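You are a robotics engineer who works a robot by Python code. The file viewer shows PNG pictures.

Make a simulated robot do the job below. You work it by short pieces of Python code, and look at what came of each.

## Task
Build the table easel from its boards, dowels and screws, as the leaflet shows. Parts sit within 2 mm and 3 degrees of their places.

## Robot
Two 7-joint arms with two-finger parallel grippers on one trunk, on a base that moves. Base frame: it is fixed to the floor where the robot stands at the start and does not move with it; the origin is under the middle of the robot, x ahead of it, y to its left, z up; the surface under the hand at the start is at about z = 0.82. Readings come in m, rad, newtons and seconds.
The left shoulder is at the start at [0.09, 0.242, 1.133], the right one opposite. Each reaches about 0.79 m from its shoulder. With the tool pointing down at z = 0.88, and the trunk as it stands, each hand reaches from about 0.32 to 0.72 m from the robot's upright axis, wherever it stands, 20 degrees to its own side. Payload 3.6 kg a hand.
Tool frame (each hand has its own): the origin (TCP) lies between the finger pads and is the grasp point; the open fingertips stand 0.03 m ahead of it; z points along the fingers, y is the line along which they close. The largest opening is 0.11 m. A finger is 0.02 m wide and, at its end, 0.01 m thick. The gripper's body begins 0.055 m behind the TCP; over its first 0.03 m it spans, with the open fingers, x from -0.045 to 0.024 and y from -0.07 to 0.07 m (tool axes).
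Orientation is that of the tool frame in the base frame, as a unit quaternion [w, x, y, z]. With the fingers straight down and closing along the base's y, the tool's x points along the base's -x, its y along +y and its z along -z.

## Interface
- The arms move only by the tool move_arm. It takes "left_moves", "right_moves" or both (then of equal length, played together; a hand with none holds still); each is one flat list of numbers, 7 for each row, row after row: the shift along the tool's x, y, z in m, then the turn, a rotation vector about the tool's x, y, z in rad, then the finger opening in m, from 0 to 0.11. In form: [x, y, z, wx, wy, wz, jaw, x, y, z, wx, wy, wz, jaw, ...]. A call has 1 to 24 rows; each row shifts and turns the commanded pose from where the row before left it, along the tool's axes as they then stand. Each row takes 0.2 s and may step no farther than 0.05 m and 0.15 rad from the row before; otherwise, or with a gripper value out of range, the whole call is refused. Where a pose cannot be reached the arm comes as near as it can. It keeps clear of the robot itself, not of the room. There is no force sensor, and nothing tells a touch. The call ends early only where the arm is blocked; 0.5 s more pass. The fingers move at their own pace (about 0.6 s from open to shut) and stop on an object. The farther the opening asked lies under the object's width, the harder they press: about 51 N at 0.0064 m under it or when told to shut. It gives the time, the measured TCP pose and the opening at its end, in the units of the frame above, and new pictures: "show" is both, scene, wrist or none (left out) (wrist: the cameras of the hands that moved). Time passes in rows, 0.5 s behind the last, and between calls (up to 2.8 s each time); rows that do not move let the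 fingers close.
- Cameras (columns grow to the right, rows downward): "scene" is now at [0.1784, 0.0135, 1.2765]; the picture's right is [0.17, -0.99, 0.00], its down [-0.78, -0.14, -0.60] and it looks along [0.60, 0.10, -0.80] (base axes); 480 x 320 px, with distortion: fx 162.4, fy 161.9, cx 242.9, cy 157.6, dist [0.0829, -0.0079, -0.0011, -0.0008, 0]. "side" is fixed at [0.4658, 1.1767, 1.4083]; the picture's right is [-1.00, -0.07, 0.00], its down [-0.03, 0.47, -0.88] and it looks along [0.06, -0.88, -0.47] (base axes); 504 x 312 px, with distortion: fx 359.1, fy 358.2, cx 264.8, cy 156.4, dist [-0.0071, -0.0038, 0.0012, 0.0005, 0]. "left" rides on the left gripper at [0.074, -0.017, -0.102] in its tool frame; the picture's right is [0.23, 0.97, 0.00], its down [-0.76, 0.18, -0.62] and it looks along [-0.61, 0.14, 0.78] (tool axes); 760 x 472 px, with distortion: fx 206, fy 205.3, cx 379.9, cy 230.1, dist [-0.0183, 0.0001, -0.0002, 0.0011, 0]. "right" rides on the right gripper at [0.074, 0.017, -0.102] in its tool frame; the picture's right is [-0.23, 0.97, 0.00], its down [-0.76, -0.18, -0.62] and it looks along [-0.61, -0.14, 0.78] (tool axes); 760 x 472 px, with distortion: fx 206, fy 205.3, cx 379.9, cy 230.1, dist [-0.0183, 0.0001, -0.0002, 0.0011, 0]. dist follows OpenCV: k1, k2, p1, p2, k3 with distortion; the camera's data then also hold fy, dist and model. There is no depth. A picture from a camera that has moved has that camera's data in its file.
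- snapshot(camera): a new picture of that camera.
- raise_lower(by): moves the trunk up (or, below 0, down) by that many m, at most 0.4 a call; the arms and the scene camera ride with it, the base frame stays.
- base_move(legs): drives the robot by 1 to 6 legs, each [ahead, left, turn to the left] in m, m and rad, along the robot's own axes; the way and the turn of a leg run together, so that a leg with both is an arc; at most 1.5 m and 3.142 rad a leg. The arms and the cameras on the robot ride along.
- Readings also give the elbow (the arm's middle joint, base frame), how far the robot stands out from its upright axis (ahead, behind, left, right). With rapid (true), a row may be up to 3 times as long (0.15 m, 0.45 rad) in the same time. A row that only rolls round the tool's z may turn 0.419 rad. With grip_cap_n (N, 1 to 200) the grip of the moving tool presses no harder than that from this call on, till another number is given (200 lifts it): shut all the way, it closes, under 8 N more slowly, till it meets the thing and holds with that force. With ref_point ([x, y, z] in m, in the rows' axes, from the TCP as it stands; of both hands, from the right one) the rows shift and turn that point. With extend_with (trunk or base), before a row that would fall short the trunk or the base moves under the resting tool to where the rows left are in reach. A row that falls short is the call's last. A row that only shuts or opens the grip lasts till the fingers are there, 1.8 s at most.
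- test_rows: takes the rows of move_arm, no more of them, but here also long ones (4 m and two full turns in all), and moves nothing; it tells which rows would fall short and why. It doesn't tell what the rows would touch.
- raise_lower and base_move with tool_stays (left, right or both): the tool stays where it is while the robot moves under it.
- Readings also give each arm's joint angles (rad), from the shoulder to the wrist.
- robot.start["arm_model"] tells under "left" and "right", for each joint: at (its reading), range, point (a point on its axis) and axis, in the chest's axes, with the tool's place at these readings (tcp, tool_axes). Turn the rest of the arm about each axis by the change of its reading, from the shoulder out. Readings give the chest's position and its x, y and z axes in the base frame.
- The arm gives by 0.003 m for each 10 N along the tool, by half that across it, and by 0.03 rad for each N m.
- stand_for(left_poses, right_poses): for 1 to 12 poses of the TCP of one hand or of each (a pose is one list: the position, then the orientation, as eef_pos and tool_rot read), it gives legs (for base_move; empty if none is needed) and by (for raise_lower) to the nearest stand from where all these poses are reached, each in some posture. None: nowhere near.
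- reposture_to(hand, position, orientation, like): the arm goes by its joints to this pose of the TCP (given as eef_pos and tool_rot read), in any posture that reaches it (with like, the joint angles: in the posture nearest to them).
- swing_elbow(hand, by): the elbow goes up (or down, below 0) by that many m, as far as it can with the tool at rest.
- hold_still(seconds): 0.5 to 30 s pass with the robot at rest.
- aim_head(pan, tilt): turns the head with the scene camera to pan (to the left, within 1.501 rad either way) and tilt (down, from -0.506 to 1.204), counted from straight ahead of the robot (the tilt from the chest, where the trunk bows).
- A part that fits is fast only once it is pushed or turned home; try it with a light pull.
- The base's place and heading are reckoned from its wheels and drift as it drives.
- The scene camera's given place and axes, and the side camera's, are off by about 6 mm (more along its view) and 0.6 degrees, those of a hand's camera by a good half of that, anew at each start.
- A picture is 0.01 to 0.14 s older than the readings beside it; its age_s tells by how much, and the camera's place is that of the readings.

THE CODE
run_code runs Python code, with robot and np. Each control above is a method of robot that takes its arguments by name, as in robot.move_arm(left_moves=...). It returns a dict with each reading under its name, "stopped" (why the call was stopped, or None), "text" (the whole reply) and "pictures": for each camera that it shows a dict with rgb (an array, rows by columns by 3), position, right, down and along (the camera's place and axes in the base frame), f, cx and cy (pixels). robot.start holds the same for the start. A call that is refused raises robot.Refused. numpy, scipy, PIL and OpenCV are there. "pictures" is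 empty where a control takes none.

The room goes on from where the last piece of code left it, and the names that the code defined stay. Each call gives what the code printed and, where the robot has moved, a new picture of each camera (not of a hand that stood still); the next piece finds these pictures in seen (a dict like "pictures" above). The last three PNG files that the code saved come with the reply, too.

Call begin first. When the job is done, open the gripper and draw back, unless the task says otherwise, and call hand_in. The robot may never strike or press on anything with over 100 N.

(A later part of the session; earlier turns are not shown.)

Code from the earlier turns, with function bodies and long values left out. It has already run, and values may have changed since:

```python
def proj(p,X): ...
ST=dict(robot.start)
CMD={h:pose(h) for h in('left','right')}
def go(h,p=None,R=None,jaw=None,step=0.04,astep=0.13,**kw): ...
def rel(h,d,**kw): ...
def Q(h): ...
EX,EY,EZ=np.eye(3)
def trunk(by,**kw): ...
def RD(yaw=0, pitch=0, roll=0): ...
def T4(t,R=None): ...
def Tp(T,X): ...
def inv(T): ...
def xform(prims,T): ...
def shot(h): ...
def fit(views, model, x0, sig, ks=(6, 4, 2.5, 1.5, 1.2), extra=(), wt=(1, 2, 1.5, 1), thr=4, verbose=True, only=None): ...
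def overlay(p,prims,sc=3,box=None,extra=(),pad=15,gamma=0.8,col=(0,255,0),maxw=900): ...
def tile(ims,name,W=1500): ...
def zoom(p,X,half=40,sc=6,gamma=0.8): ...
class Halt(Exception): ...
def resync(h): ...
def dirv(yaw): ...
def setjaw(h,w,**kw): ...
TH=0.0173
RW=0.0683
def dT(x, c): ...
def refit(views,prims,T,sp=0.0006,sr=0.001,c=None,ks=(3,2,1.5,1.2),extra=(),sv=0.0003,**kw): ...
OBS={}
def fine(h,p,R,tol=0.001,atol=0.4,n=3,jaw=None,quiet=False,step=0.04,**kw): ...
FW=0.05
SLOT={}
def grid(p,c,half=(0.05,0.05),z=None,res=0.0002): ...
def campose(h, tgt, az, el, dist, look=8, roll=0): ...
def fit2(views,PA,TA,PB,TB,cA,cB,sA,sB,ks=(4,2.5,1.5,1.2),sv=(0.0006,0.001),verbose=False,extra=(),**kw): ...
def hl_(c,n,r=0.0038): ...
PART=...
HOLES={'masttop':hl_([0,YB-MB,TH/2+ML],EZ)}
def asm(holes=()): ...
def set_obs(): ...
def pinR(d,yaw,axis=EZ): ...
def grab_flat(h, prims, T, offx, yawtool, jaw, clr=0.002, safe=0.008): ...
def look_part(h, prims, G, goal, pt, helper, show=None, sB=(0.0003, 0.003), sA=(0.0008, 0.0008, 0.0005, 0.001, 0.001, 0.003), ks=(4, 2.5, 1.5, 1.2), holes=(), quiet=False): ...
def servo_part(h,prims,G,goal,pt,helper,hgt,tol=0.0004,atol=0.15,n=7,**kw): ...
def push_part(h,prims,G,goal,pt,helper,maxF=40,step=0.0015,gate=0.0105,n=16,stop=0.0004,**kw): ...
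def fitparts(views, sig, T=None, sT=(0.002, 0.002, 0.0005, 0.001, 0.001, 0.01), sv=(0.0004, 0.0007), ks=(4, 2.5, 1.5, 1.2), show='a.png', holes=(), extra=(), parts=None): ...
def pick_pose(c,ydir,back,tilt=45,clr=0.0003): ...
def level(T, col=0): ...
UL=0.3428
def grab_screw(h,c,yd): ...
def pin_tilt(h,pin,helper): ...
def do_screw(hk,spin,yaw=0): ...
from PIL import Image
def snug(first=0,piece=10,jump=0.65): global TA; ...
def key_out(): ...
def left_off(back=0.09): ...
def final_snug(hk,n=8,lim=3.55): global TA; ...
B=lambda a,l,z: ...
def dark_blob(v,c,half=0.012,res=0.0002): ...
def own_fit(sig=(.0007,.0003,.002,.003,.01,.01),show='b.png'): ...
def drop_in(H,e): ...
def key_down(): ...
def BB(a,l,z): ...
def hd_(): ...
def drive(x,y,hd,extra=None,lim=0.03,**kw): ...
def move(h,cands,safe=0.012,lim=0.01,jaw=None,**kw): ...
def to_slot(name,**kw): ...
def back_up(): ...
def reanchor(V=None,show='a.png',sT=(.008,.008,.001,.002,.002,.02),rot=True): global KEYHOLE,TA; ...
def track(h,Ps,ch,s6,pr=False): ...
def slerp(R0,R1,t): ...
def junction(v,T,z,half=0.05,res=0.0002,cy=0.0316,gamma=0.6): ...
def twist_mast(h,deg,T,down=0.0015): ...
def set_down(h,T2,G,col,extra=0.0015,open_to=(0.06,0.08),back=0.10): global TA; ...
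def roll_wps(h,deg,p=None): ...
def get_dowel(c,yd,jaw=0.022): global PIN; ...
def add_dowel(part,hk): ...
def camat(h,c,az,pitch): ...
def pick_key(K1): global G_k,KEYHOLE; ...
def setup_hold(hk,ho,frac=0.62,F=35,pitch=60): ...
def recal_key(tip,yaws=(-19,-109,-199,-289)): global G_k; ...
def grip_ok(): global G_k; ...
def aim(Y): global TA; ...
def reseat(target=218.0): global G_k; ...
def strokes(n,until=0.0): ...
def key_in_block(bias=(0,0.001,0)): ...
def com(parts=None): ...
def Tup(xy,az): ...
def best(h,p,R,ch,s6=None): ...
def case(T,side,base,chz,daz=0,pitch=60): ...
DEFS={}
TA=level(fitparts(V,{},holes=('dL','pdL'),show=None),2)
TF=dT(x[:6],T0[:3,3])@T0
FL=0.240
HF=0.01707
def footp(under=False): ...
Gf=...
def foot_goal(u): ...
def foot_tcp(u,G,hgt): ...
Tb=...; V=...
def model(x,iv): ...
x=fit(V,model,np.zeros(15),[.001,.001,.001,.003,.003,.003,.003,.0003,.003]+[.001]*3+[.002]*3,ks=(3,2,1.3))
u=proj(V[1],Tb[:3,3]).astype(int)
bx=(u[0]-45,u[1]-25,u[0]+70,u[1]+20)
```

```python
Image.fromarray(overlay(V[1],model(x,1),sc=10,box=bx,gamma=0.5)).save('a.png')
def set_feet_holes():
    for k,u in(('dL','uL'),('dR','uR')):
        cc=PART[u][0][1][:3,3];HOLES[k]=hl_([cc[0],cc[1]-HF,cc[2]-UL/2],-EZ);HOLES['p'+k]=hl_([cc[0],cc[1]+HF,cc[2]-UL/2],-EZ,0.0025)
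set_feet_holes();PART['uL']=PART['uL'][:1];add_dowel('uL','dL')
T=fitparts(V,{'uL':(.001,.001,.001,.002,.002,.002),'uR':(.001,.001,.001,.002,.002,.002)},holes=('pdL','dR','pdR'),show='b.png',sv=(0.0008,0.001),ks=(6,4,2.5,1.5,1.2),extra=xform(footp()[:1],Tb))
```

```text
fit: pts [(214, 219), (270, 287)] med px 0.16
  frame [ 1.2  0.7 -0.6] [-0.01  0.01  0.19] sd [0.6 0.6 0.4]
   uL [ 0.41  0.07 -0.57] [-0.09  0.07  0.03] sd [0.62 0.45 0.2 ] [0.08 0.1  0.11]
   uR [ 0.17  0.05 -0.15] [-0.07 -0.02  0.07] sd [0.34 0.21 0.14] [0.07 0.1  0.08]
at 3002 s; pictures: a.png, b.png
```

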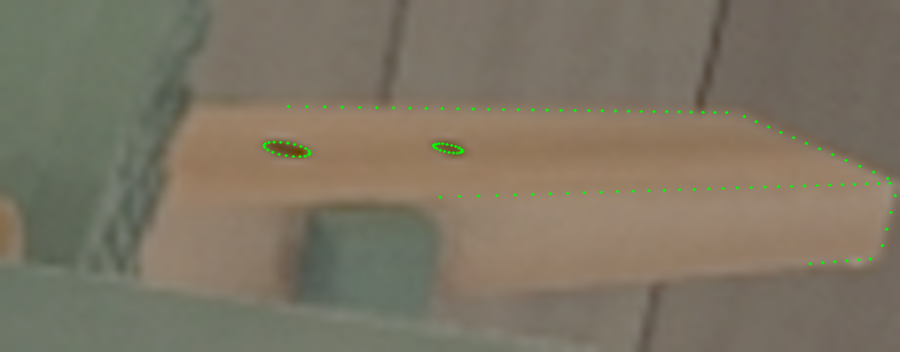

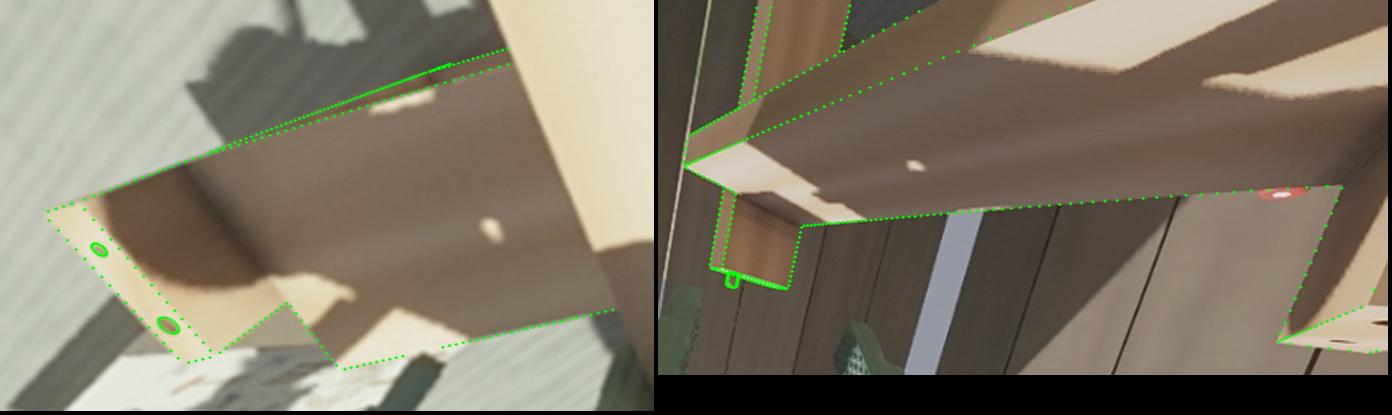

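```python
TA=level(fitparts(V,{},holes=('pdL','dR','pdR'),show=None,sv=(0.0008,0.001),extra=xform(footp()[:1],Tb)),2);set_obs()
Gf=inv(T4(*V[0]['T']))@dT(x[:6],Tb[:3,3])@Tb
ptF=np.array([-HF,0,-TH/2]);goalL=foot_goal('uL')
try:
    go('right',*foot_tcp('uL',Gf,0.04),quiet=True,check=False,step=0.02);fine('right',*foot_tcp('uL',Gf,0.02),n=2,tol=0.0015,skip=('asm',),quiet=True,step=0.008)
    e,a=servo_part('right',footp(),Gf,goalL,ptF,'left',0.0125,holes=('dR','pdR'))
    v=look_part.views[1];u=proj(v,Tp(TA,HOLES['dL'][1])).astype(int);Image.fromarray(overlay(v,fit2.pr[1],sc=10,box=(u[0]-40,u[1]-25,u[0]+60,u[1]+35),gamma=0.5)).save('b.png')
except Halt as e: print('HALT',e)
```

```text
fit: pts [(222, 225), (270, 286)] med px 0.21
  frame [ 1.2  0.8 -0.6] [-0.01 -0.02  0.19] sd [0.6 0.6 0.4]
  need mm [ -0.82  -1.81 -20.76] deg [-0.17 -0.38 -0.24] asm [-0.7 -0.9 -0.4 -0.4 -1.9 -4.7] inhand [-0.1  0.   0.  -0.1  0.7 -0. ] lag [0.3 0.8 0.3]
  need mm [ -0.76   0.31 -13.57] deg [-0.09  0.1   0.23] asm [-0.5 -0.6 -1.  -0.3 -1.6 -4.8] inhand [-0.  -0.   0.   0.   0.6  0.4] lag [ 1.2  0.8 -1.7]
  need mm [  0.51  -0.01 -12.82] deg [-0.02  0.08 -0.28] asm [-0.6 -0.5 -0.3 -0.7 -1.9 -3.4] inhand [-0.2  0.1 -0.2 -0.5 -0.9  0.4] lag [ 0.8  0.8 -0.5]
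  need mm [  0.61  -0.11 -12.84] deg [-0.03  0.05 -0.3 ] asm [-0.6 -0.6 -0.4 -0.8 -2.  -4.1] inhand [-0.4  0.1 -0.1 -0.5 -0.7  0.3] lag [ 0.4  0.8 -0.2]
  need mm [  0.15   1.22 -12.59] deg [-0.05 -0.03  0.31] asm [-0.6 -0.3 -0.3 -0.7 -1.7 -4.1] inhand [-0.1  0.1 -0.1 -0.9 -0.9  0.3] lag [ 0.4 -0.  -0.1]
  need mm [ -0.67   0.76 -12.75] deg [-0.03 -0.01  0.3 ] asm [-0.3 -0.4  0.2 -0.5 -1.2 -4.6] inhand [-0.1  0.1 -0.3 -1.  -1.3  0. ] lag [ 1.4 -0.6  0.9]
  need mm [  0.59  -0.24 -12.67] deg [ 0.08  0.27 -0.07] asm [ 0.  -0.1 -0.2 -0.7 -1.7 -4.7] inhand [-0.1  0.  -0.2 -0.9 -0.8  0.3] lag [0.7 0.3 0.6]
at 3008 s; pictures: scene, right, side, a.png, b.png
```

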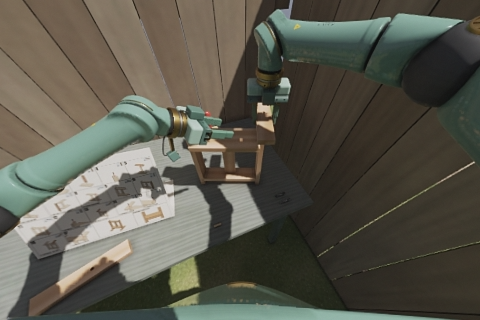

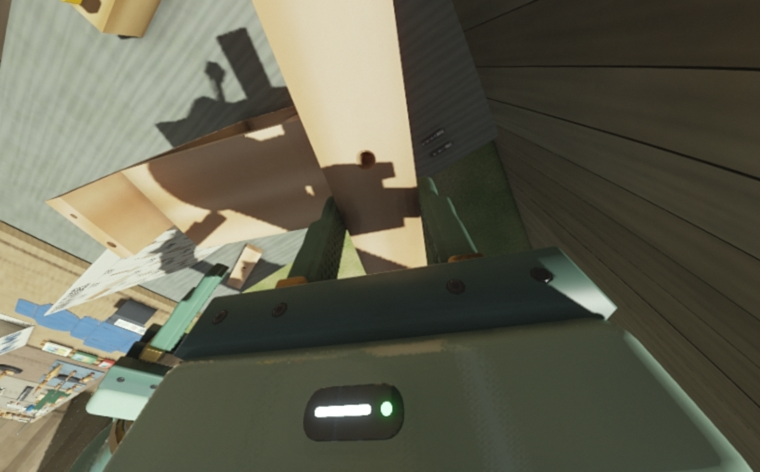

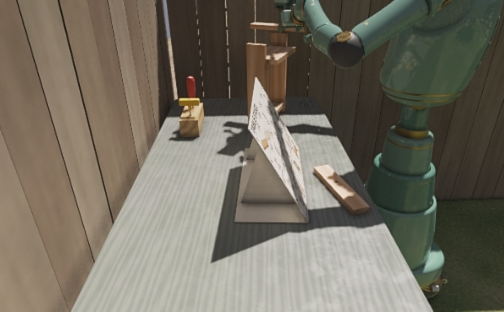

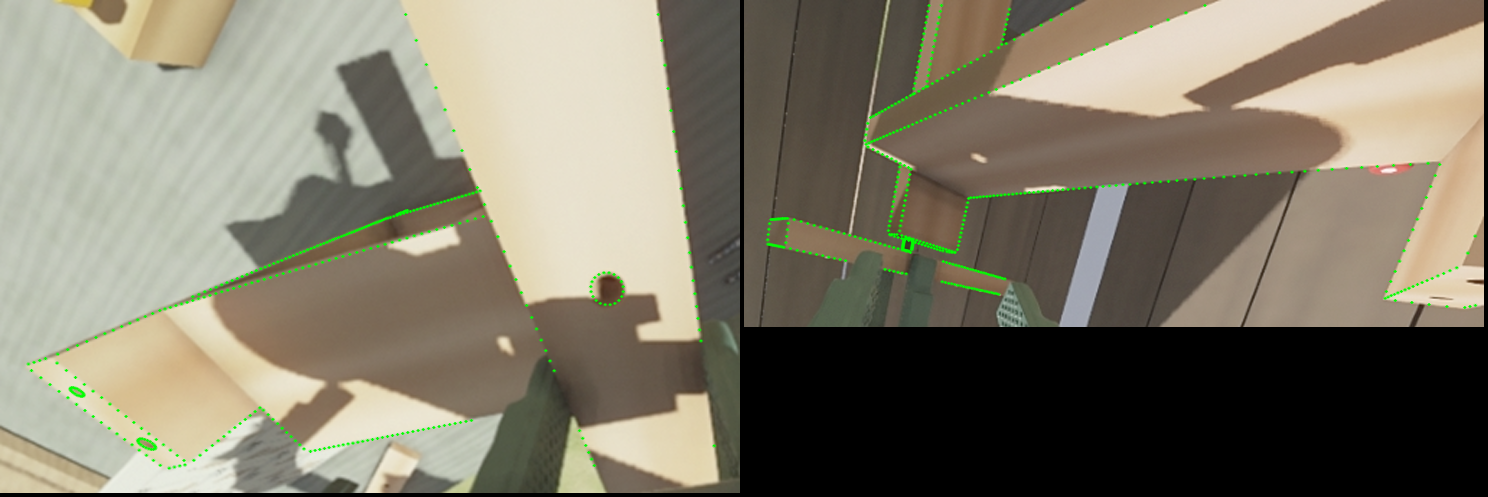

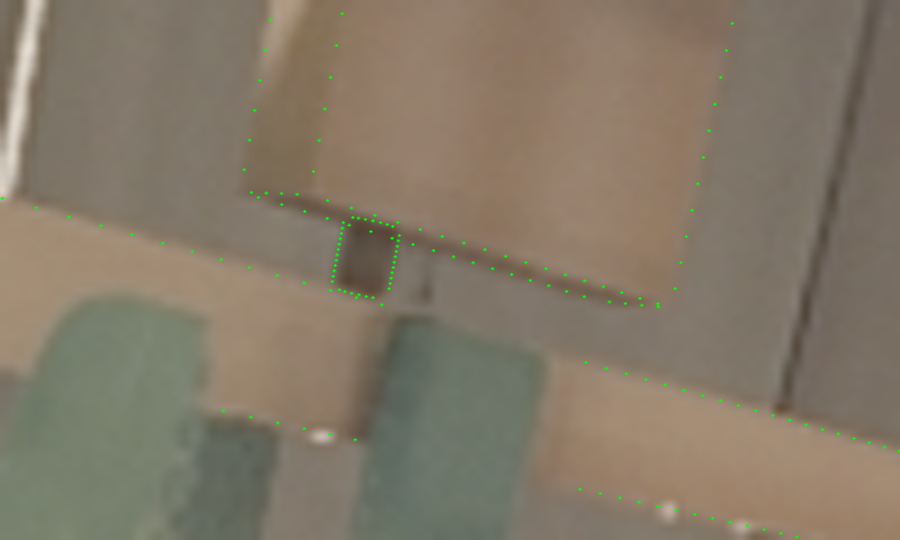

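```python
TA=level(look_part.TA,2);set_obs()
try:
    rel('right',[e[0]*0.6,e[1]*0.6,-0.0015],quiet=True,check=False)
    gap,F=push_part('right',footp(),Gf,goalL,ptF,'left',maxF=42,step=0.0012,gate=0.0082,n=24,holes=('dR','pdR'),sA=(.0012,.0012,.0005,.003,.003,.005),sB=(.0004,.004))
    v=look_part.views[1];u=proj(v,Tp(TA,HOLES['dL'][1])).astype(int);Image.fromarray(overlay(v,fit2.pr[1],sc=10,box=(u[0]-40,u[1]-25,u[0]+60,u[1]+35),gamma=0.5)).save('a.png')
except Halt as e: print('HALT',e)
```

```text
(gap,N,lat,yaw) [(np.float64(10.0), 4, [0.5, -0.8], np.float64(-0.19)), (np.float64(8.3), 2, [0.4, -1.3], np.float64(-0.09)), (np.float64(8.3), 6, [0.4, -1.0], np.float64(-0.17)), (np.float64(7.0), 5, [-0.4, -1.0], np.float64(0.06)), (np.float64(6.6), 7, [-0.1, -1.2], np.float64(0.13)), (np.float64(5.6), 6, [1.4, 2.0], np.float64(0.16)), (np.float64(5.5), 10, [1.5, 2.2], np.float64(0.16)), (np.float64(4.9), 15, [-1.0, 0.0], np.float64(-0.2)), (np.float64(4.2), 16, [-0.8, 0.6], np.float64(-0.13)), (np.float64(3.8), 19, [-0.9, 0.5], np.float64(-0.17)), (np.float64(3.2), 22, [-0.9, 0.4], np.float64(-0.09)), (np.float64(3.1), 25, [-1.0, 0.3], np.float64(-0.13)), (np.float64(2.3), 24, [-1.0, 0.4], np.float64(-0.09)), (np.float64(1.6), 26, [-1.1, 0.3], np.float64(-0.15)), (np.float64(1.5), 29, [-1.0, 0.2], np.float64(-0.15)), (np.float64(0.5), 31, [-1.0, 0.8], np.float64(-0.09)), (np.float64(0.4), 35, [-1.0, 0.6], np.float64(-0.11)), (np.float64(0.5), 40, [-1.1, 0.1], np.float64(-0.16)), (np.float64(0.5), 44, [-1.2, -0.1], np.float64(-0.16))] deg [ 0.01  0.   -0.16] inhand [-0.1  0.  -0.2  0.5 -0.4  0.3]
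at 3016 s; pictures: scene, right, side, b.png, a.png
```

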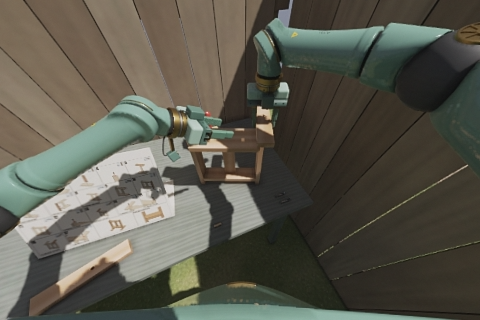

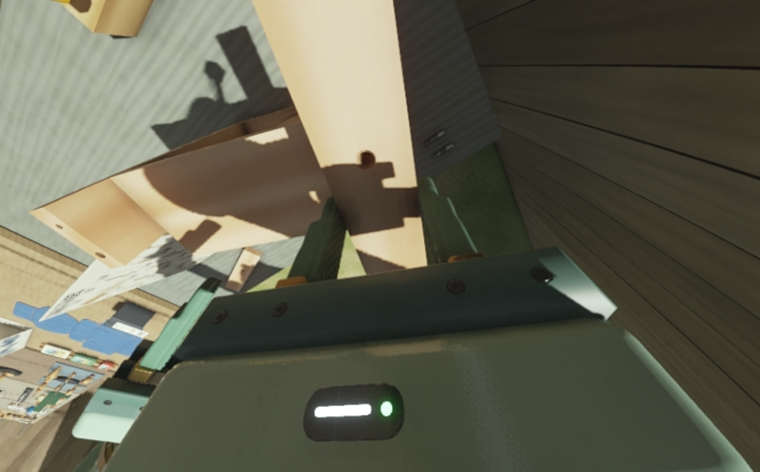

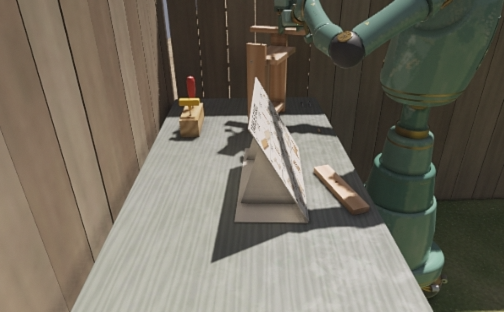

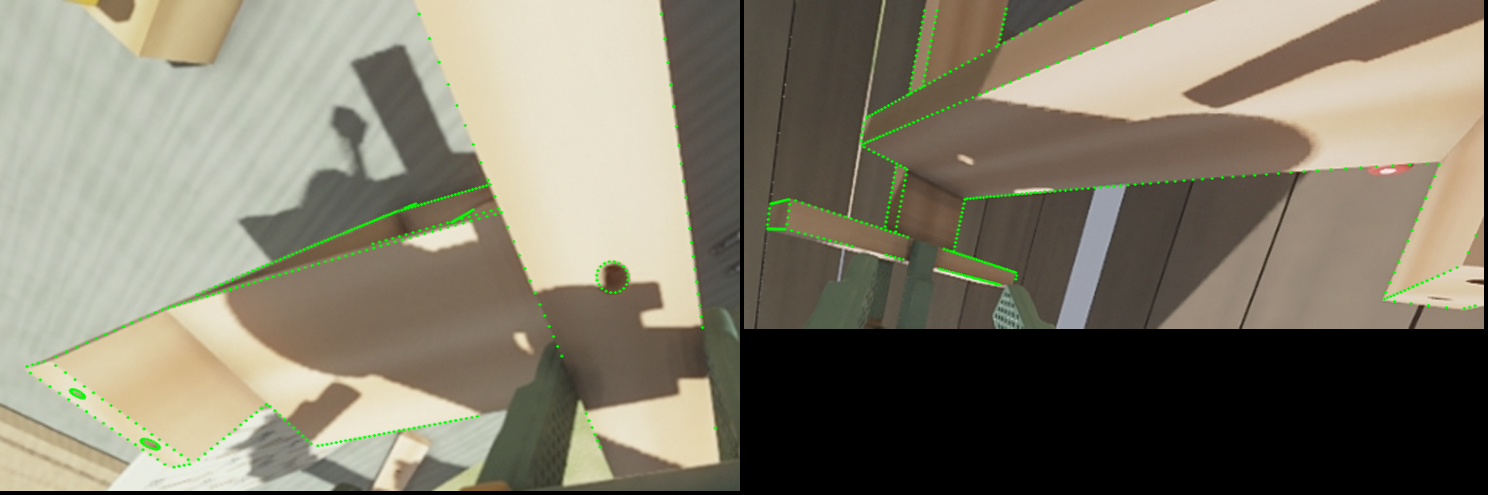

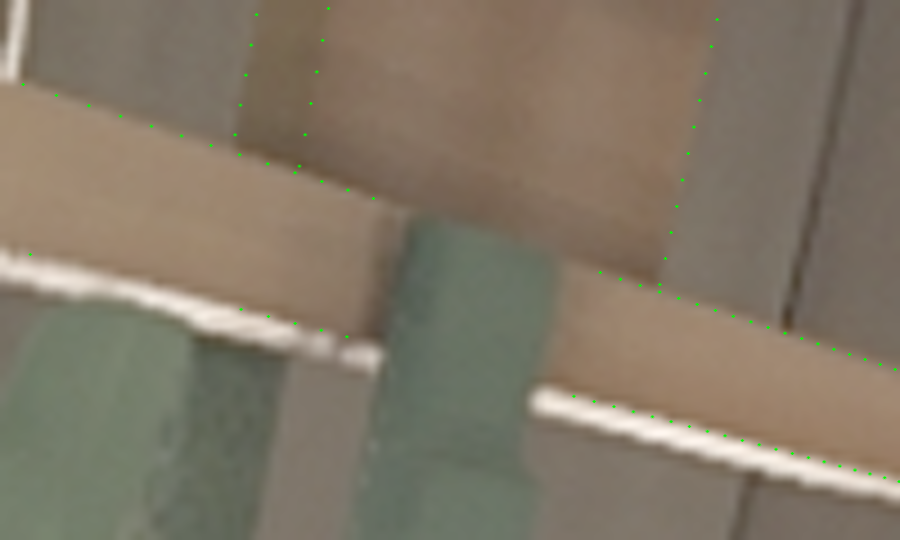

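```python
try:
    r=rel('right',[0,0,-0.003],quiet=True,check=False,step=0.0015);e,a,lag=look_part('right',footp(),Gf,goalL,ptF,'left',holes=('dR','pdR'),sA=(.0012,.0012,.0005,.003,.003,.005),sB=(.0004,.004))
    go('right',push_part.rest-[0,0,0.0005],quiet=True,check=False,step=0.004);e,a,lag=look_part('right',footp(),Gf,goalL,ptF,'left',holes=('dR','pdR'),sA=(.0012,.0012,.0005,.003,.003,.005),sB=(.0004,.004))
    setjaw('right',0.056);setjaw('right',0.075);rel('right',[0,0,0.03],quiet=True,check=False,step=0.01);rel('right',[0.03,-0.007,0.04],quiet=True,check=False);resync('right')
    PART['fL']=xform(footp()[:1],goalL);HOLES['sL']=hl_(Tp(goalL,[HF,0,TH/2]),-EZ,0.005)
    V=[shot('right'),shot('left')];T=fitparts(V,{'fL':(.001,.001,.001,.004,.004,.02)},holes=('sL','dR','pdR'),sv=(0.0008,0.001));TA=level(T,2);set_obs()
except Halt as e: print('HALT',e)
```

```text
need mm [-0.8   0.11 -0.69] deg [ 0.06 -0.05 -0.16] asm [-1.6  0.2 -0.3 -1.5 -4.2 -3.4] inhand [-0.6  0.2 -0.1 -0.6  0.6 -0. ] lag [ 1.   0.  15.7]
  need mm [-1.03  0.46 -0.53] deg [ 0.03 -0.09 -0.21] asm [-1.8  0.5 -0.4 -1.6 -4.  -3.1] inhand [-0.2  0.  -0.3  0.   0.6  0.9] lag [ 0.7  0.1 -0.2]
 fit: pts [(494, 551), (313, 331)] med px 0.18
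  frame [-0.6  0.5 -0.5] [0.   0.   0.03] sd [0.6 0.6 0.4]
   fL [ 0.09  0.29 -0.62] [0.08 0.04 0.07] sd [0.34 0.2  0.15] [0.07 0.19 0.07]
at 3021 s; pictures: scene, right, side, a.png
```

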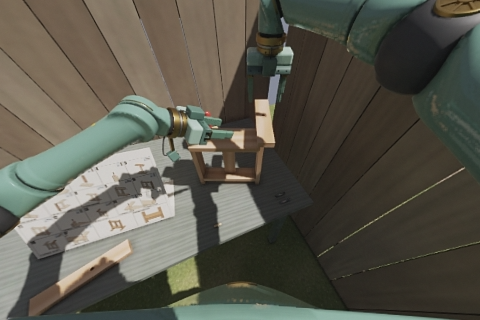

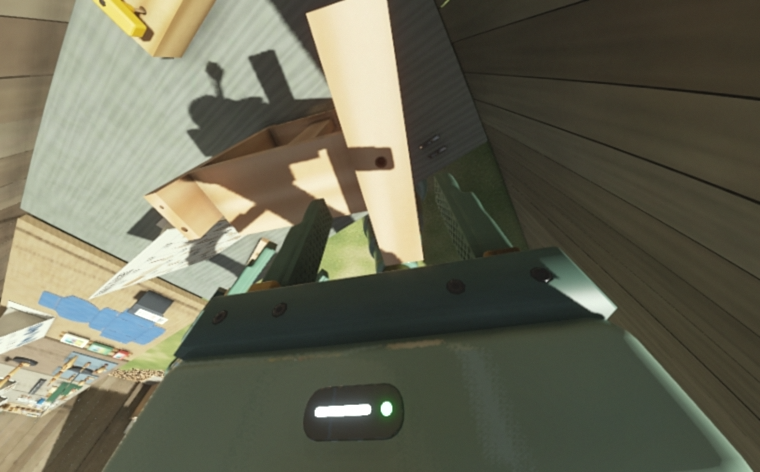

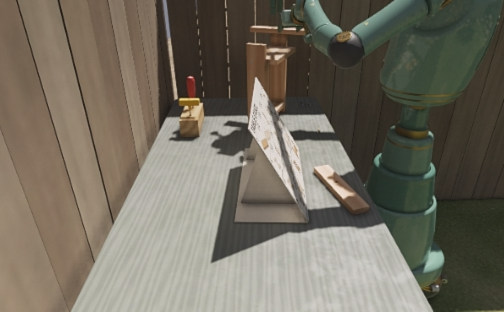

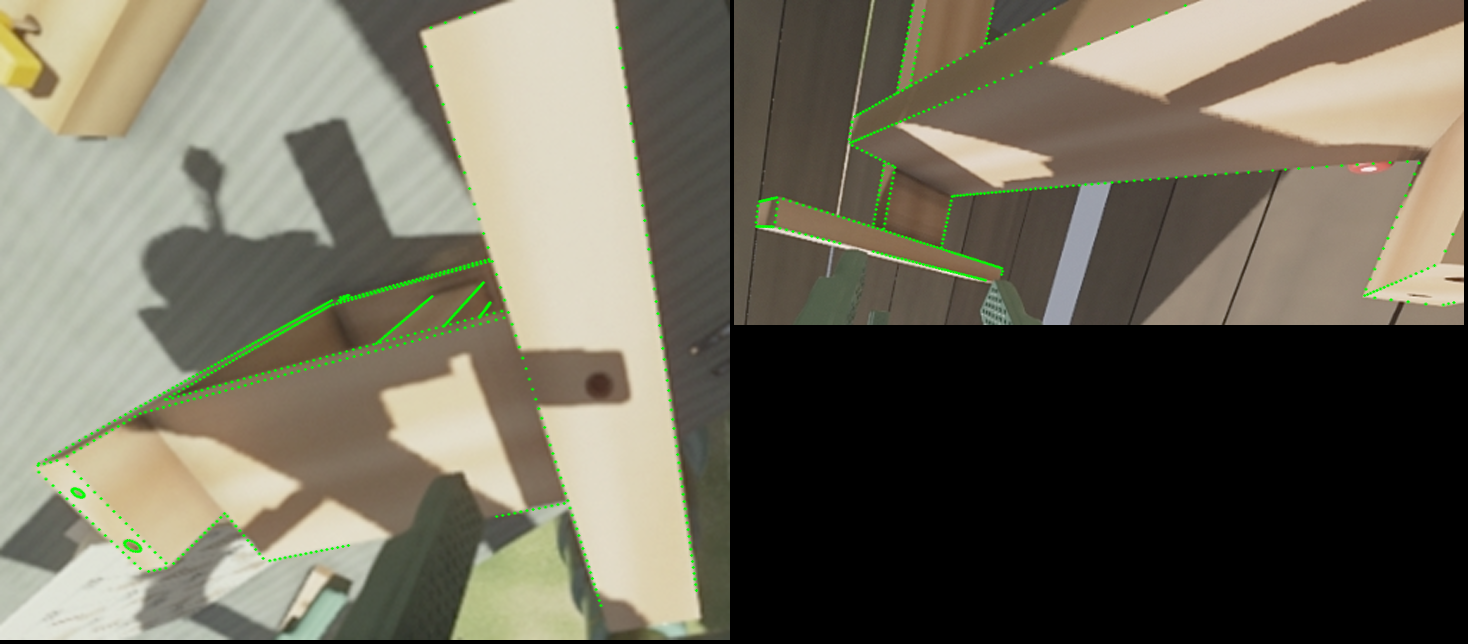

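```python
PART['fL']=xform(PART['fL'],T4([0,0.0003,-0.0006]));HOLES['sL']=xform([HOLES['sL']],T4([0,0.0003,-0.0006]))[0];set_obs()
m=PART['uL'][0];PART['uL']=[('box',T4([0,0,-0.0003])@m[1],(UL+0.0006,RW,TH))]
try:
    move('left',[[(CMD['left'][0]+[0.004,-0.03,-0.036],None)]],safe=0.008);resync('left')
    v=shot('left');u=proj(v,Tp(TA,HOLES['dL'][1])).astype(int);print(v['position']);Image.fromarray(zoom(v,(u[0]-35,u[1]-25,u[0]+65,u[1]+35),10) if False else overlay(v,[HOLES['dR']],sc=10,box=(u[0]-35,u[1]-25,u[0]+65,u[1]+35),gamma=0.5)).save('a.png')
except Halt as e: print('HALT',e)
for n in ['grab_screw','pin_tilt','do_screw']: print(DEFS[n][-1][0],DEFS[n][-1][1],'\n')
```

```text
ok, clearance 0.036
left at [ 0.4875 -0.2556  1.1722] [ 0.86   0.635 -0.935  1.937  1.244 -0.925  0.309] elb [0.3228, 0.1609, 1.1917] clear 0.119 asm w 0.0598
[ 0.4271 -0.1519  1.1571]
code174 def grab_screw(h,c,yd):
    p,R=pick_pose(c,yd,0.010,45);fine(h,p+[0,0,0.012],R,n=2,tol=0.0012,quiet=True);touch_down(h,p,R);setjaw(h,0.0);w=ST[h+'_width']
    rel(h,[0,0,0.06],step=0.015,quiet=True,check=False);print('  width',w,ST[h+'_width'])
    if not 0.003<ST[h+'_width']<0.009: raise Halt('bad grip')
    tip,d=dowel_prior(0.010,45,L=0.05,r=0.0037,clr=0.0003);B=shot(h)
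    (tip,d),im=inhand(B,tip,d,L=0.045,r=0.0033);return (tip,d,0.045,0.0033),im 

code182 def pin_tilt(h,pin,helper):
    tip,d,L,r=pin;V=[shot(h),shot(helper)];t,R=V[0]['T'];g=tip-d*0.033;up=np.cross(EY,d)
    V[0]['occ']=gripboxes(t,R,2*r,0.0003)+V[0]['occ'][5:];V[1]['occ']=V[1]['occ'][:5]+gripboxes(t,R,2*r,0.0006,True)
    def geo(x): dd=rv2R(EY*x[0]+up*x[1])@d;return g+dd*(0.033+x[2])+up*x[3]+EY*x[4],dd
    def model(x,iv):
        tp,dd=geo(x);pr=xform([('cyl',tp-dd*L,tp-dd*0.003,r),('hole',tp-dd*0.049,-dd,0.0049)],T4(t,R))+xform(asm(),dT(np.r_[x[5:8],0,0,0],t)@TA)
        return xform(pr,T4(x[8:11])) if iv else pr
    x=fit(V,model,np.zeros(11),[.04,.005,.001,.001,.0002]+[.001]*3+[.0005]*3,ks=(4,3,2,1.5),verbose=False,wt=(1,2,2,0.01));print('  pin',np.degrees(x[:2]).round(1),(x[2:]*1000).round(1),'sd',np.degrees(fit.sd[0]).round(1))
    P=Tp(T4(t,R),tip-d*0.018);tile([overlay(p,model(x,i),sc=9,box=tuple(int(a) for a in np.r_[np.clip(proj(p,P)-35,0,None),proj(p,P)+35]),gamma=0.6) for i,p in enumerate(V)],'b.png')
    return (*geo(x),L,r) 

code183 def do_screw(hk,spin,yaw=0):
    R=pinR(spin[1],yaw,EZ);hw=Tp(TA,HOLES[hk][1]);fine('right',hw+EZ*0.007-R@spin[0],R,tol=0.002,n=2,quiet=True,skip=('asm',),step=0.01)
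    if enter_pin('right',hk,spin,'left',tol=0.0007,ks=(3,2,1.3)):
        dep,F=feed_pin('right',hk,spin,'left',maxF=13)
        if dep>0.014:
            let_go('right',jaw=0.024,back=0.03,up=0.015);hg=gauge_screw([shot('right'),shot('left')],hk,0.029,ks=(5,4,2.5,1.5));screw_obs(hk,0.029);return True
at 3022 s; pictures: scene, left, side, a.png
```

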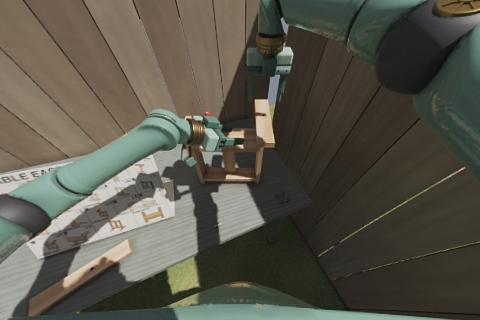

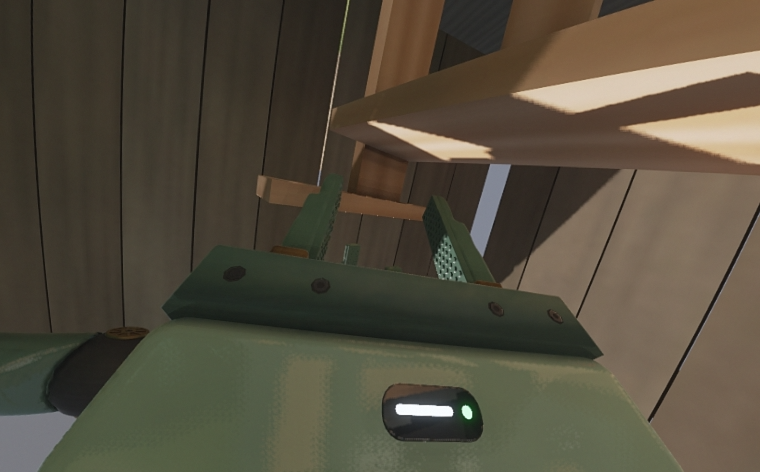

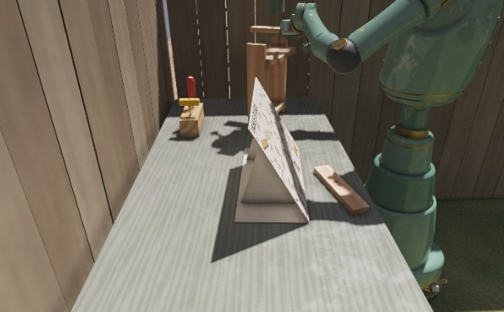

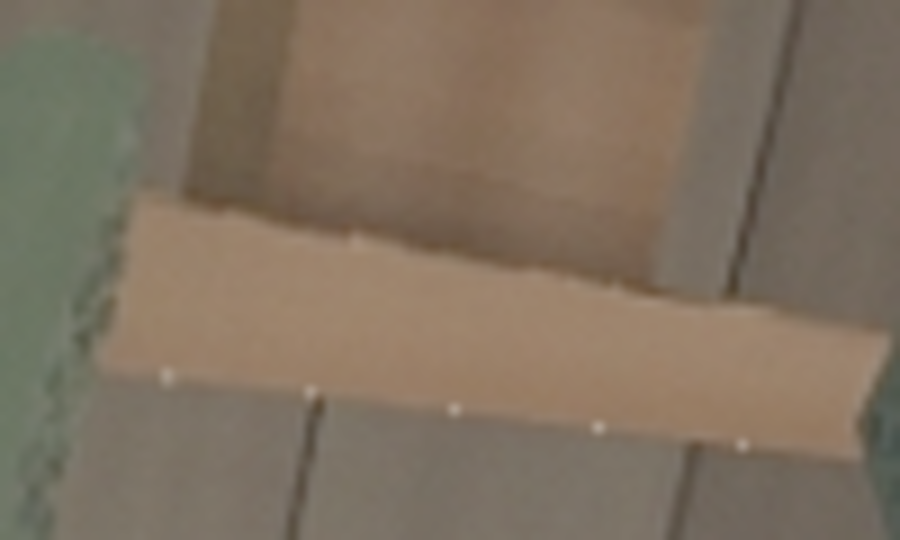

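```python
hw=Tp(TA,HOLES['sL'][1]);print(hw)
try:
    pL,RL=campose('left',hw+[0,0.03,0.08],-85,25,0.28)
    move('left',[[(CMD['left'][0]+[-0.005,0.02,0.09],None),(pL,RL)]]);resync('left')
    move('right',[[(np.array([0.47,-0.47,1.30]),RD(-160,0)),(np.array([0.43,-0.54,1.28]),RD(-110,0)),(np.array([0.42,-0.55,1.22]),RD(-83,0))]],jaw=0.07);resync('right')
    trunk(-0.10);resync('left');resync('right')
    c=SLOT['s2'];p,R=pick_pose(c,96.7,0.010,45)
    move('right',[[(np.array([0.42,-0.55,1.02]),RD(-83.3,-10)),(p+[0,-0.03,0.045],R)]]);resync('right')
    v=shot('right');Image.fromarray(grid(v,(c[0]-0.014,c[1]),half=(0.04,0.05),res=0.000125)).save('a.png');print(c,Q('right'))
except Halt as e: print('HALT',e)
```

```text
[ 0.551  -0.3835  1.1815]
ok, clearance 0.028
left at [ 0.5591 -0.2179  1.3867] [ 1.456  0.557 -0.848  1.419  2.197 -1.513 -0.009] elb [0.3817, 0.1273, 1.3345] clear 0.245 leaflet w 0.0598
ok, clearance 0.062
right at [ 0.4202 -0.5533  1.2181] [ 1.998  0.735 -1.995  1.543 -1.806  1.717 -1.726] elb [0.1507, -0.66, 1.4399] clear 0.109 fenceR w 0.0694
chest [0.0236, -0.1877, 1.2592] [-0.371, 0.392] None {}
ok, clearance 0.065
right at [ 0.422  -0.5077  0.8937] [ 1.241  0.689 -1.611  1.044 -1.293  1.487 -2.295] elb [0.1736, -0.6542, 1.1485] clear 0.099 fenceR w 0.0694
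[ 0.4172 -0.4537  0.    ] [ 1.241  0.689 -1.611  1.044 -1.293  1.487 -2.295]
at 3034 s; pictures: scene, right, left, side, a.png
```

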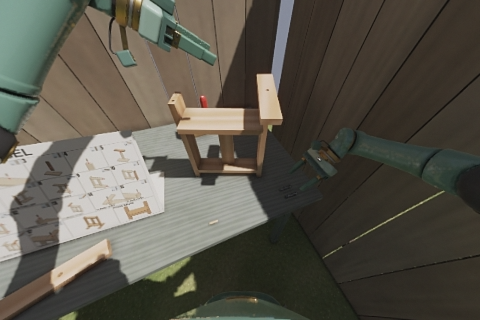

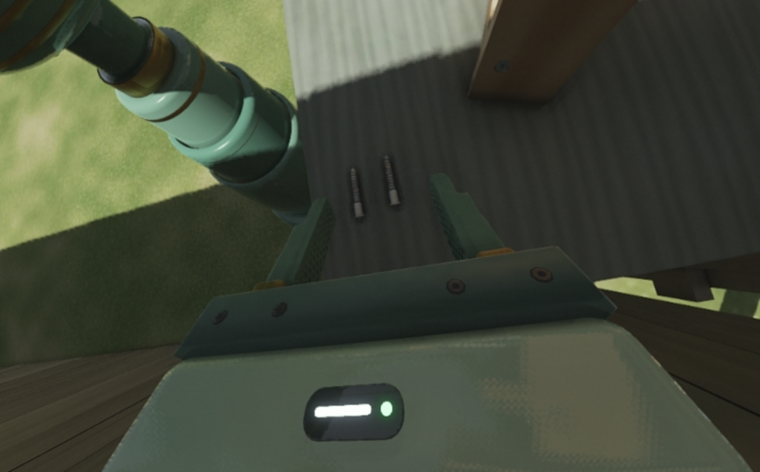

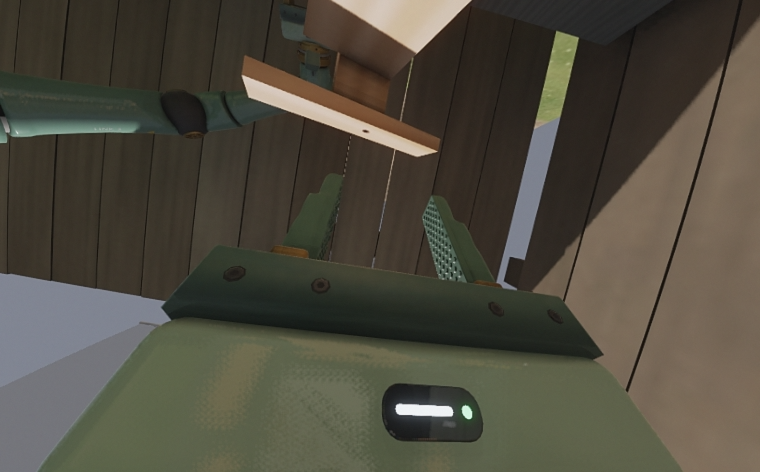

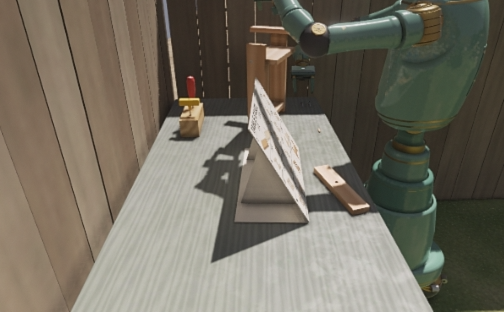

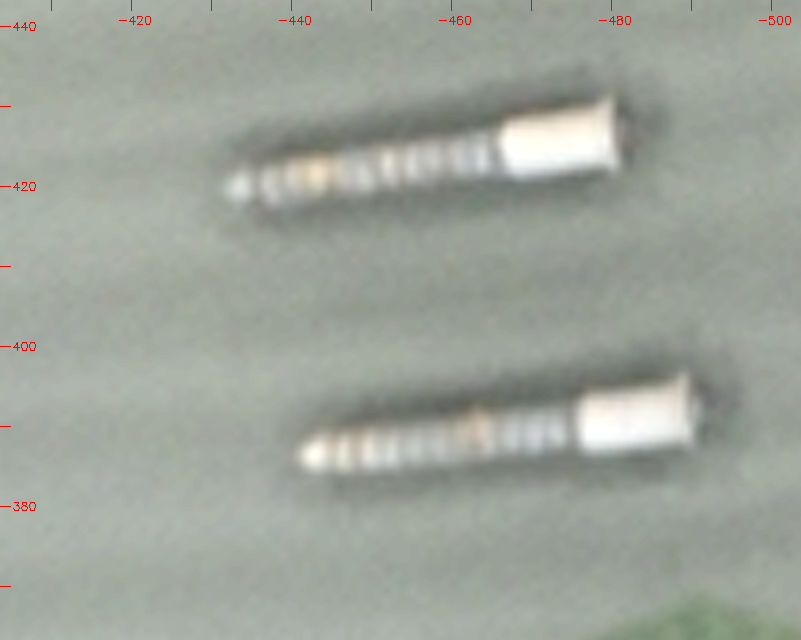

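```python
SLOT['s2']=np.array([0.423,-0.4563,0]);SLOT['s1']=np.array([0.3891,-0.4657,0])
try:
    setjaw('right',0.022);spin,im=grab_screw('right',SLOT['s2'],97.3);tile([im],'c.png');print(spin)
    move('right',[[(np.array([0.42,-0.53,1.0]),RD(-83.3,-15)),(np.array([0.41,-0.54,1.15]),RD(-60,0)),(np.array([0.42,-0.52,1.21]),RD(-30,15))]]);resync('right')
    trunk(0.10);resync('left');resync('right')
    d=np.array([0.669,spin[1][1],0.745]);d/=np.linalg.norm(d);g=spin[0]-spin[1]*0.033;spin=(g+d*0.033,d,0.045,0.0033)
    move('left',[[campose('left',hw,az_,25,0.28)] for az_ in(-90,-80,-70)]);resync('left')
    R=pinR(spin[1],0,EZ);move('right',[[(hw+EZ*0.06-R@spin[0]+[-0.02,-0.05,0],RD(-10,35)),(hw+EZ*0.025-R@spin[0],R)]]);resync('right')
    TA=level(fitparts([shot('right'),shot('left')],{},holes=('sL',),sv=(0.0008,0.001)),2);set_obs()
    spin=pin_tilt('right',spin,'left');print(spin)
except Halt as e: print('HALT',e)
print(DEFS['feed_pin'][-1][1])
```

```text
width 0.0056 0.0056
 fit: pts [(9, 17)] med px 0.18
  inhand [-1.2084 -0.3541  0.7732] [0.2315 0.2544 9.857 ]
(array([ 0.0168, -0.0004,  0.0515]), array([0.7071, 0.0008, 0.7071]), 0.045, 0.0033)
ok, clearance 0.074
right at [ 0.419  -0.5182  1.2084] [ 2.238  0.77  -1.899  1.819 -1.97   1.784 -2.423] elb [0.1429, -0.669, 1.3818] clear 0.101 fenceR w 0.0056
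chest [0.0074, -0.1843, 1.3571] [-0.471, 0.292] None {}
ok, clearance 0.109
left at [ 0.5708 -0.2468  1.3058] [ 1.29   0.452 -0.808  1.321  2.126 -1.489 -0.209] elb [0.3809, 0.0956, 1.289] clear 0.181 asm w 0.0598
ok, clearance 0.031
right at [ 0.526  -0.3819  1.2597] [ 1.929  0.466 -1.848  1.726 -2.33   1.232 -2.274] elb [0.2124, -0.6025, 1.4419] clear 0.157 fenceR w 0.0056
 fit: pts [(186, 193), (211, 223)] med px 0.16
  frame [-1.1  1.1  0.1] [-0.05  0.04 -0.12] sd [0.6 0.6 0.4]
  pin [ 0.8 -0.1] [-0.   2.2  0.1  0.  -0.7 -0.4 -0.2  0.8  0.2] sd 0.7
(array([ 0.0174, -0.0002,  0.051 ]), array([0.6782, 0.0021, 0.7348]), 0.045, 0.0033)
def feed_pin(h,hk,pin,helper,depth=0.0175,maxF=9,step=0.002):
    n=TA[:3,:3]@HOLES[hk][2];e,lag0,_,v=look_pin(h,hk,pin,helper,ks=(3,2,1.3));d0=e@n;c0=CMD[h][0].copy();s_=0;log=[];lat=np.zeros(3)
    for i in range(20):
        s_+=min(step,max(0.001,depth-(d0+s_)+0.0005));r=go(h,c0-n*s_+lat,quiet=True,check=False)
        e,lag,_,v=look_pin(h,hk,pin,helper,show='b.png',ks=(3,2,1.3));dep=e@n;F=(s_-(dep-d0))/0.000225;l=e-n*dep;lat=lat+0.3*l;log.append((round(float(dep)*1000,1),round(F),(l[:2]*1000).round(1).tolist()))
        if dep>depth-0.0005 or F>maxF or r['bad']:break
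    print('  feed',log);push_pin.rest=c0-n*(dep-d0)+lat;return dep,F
at 3048 s; pictures: scene, right, left, side, c.png, a.png, b.png
```

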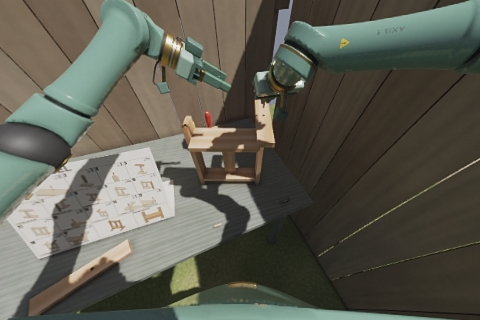

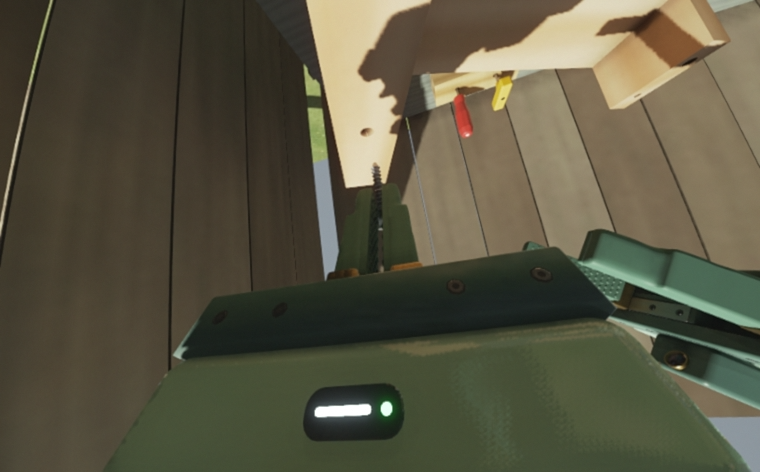

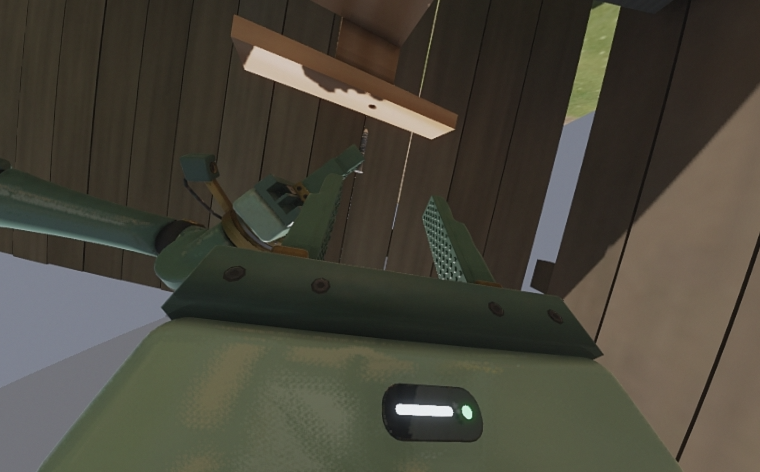

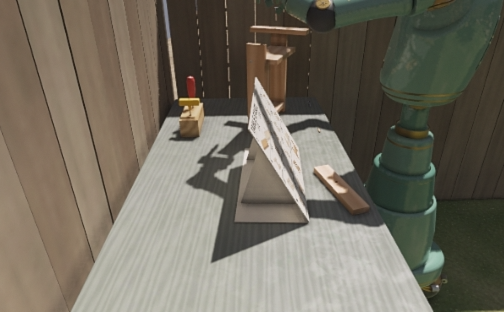

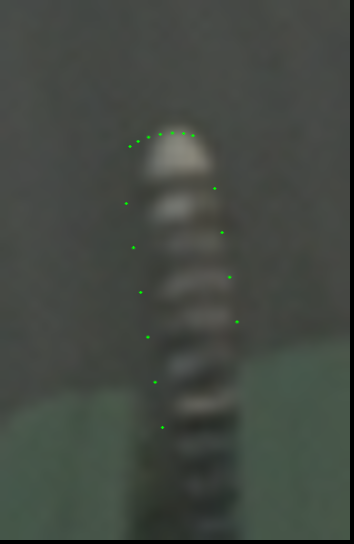

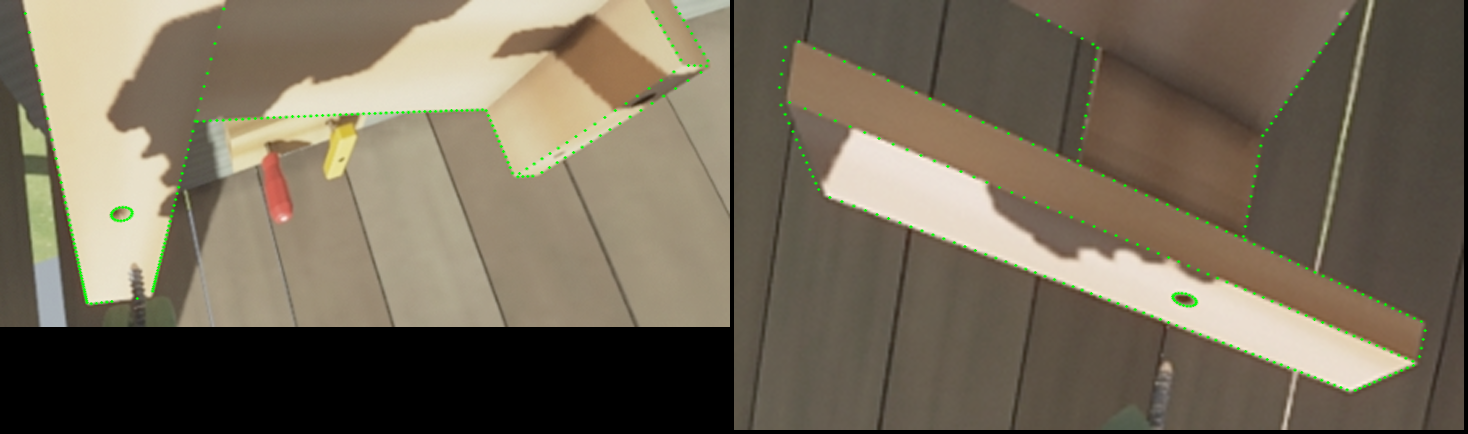

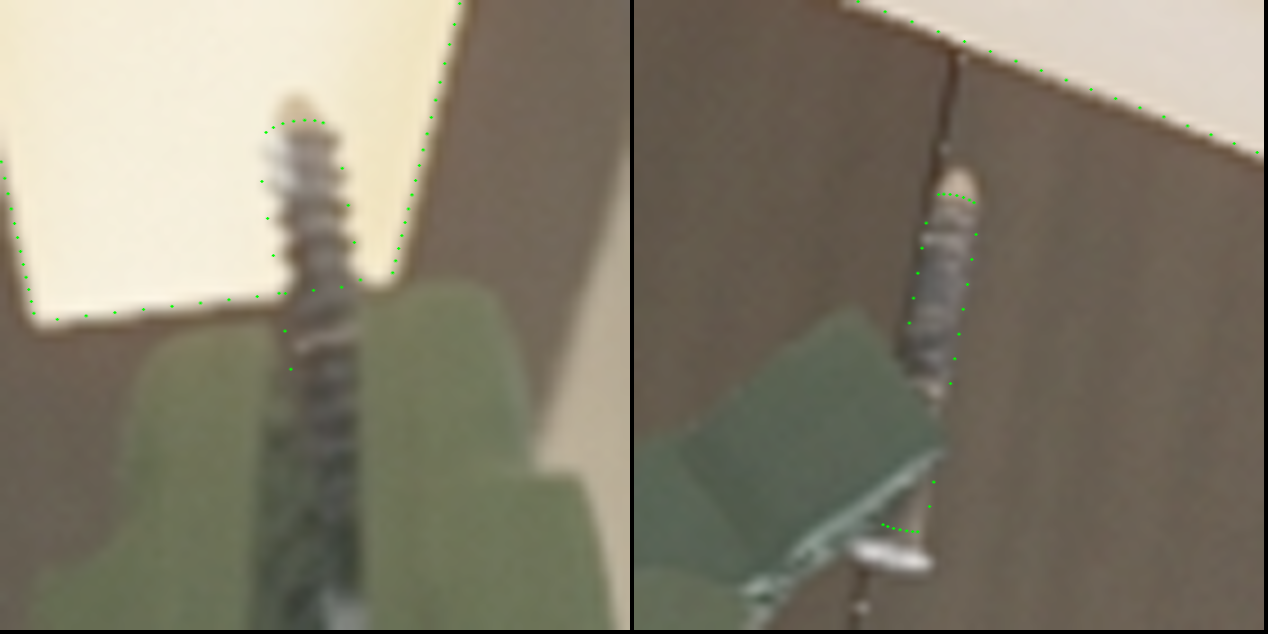

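```python
try:
    print(do_screw('sL',spin,0))
except Halt as e: print('HALT',e)
```

```text
entered [[-0.7, -0.4, -7.0], [-0.2, -0.6, -3.0], [-1.0, -0.4, -2.5], [1.1, -0.0, -2.5], [0.2, -0.7, -1.7], [-0.9, -0.5, 0.3], [-1.0, -0.4, 0.3], [-0.2, 0.1, 1.4]]
  feed [(3.1, 1, [-1.1, -0.1]), (4.9, 2, [-0.4, 1.0]), (7.4, 0, [-0.1, 0.2]), (8.4, 5, [-0.2, 0.1]), (11.0, 2, [-0.2, 0.1]), (13.1, 1, [0.9, -0.5]), (14.7, 3, [0.7, -0.5]), (16.4, 4, [0.7, -0.4]), (18.4, 0, [0.7, -0.4])]
  screw sL height 28.8 tilt [ 0.1 -1.6] off [0.1 0.2] frame [ 0.5 -0.3  0. ] 0.23
True
at 3062 s; pictures: scene, right, side, b.png, a.png
```

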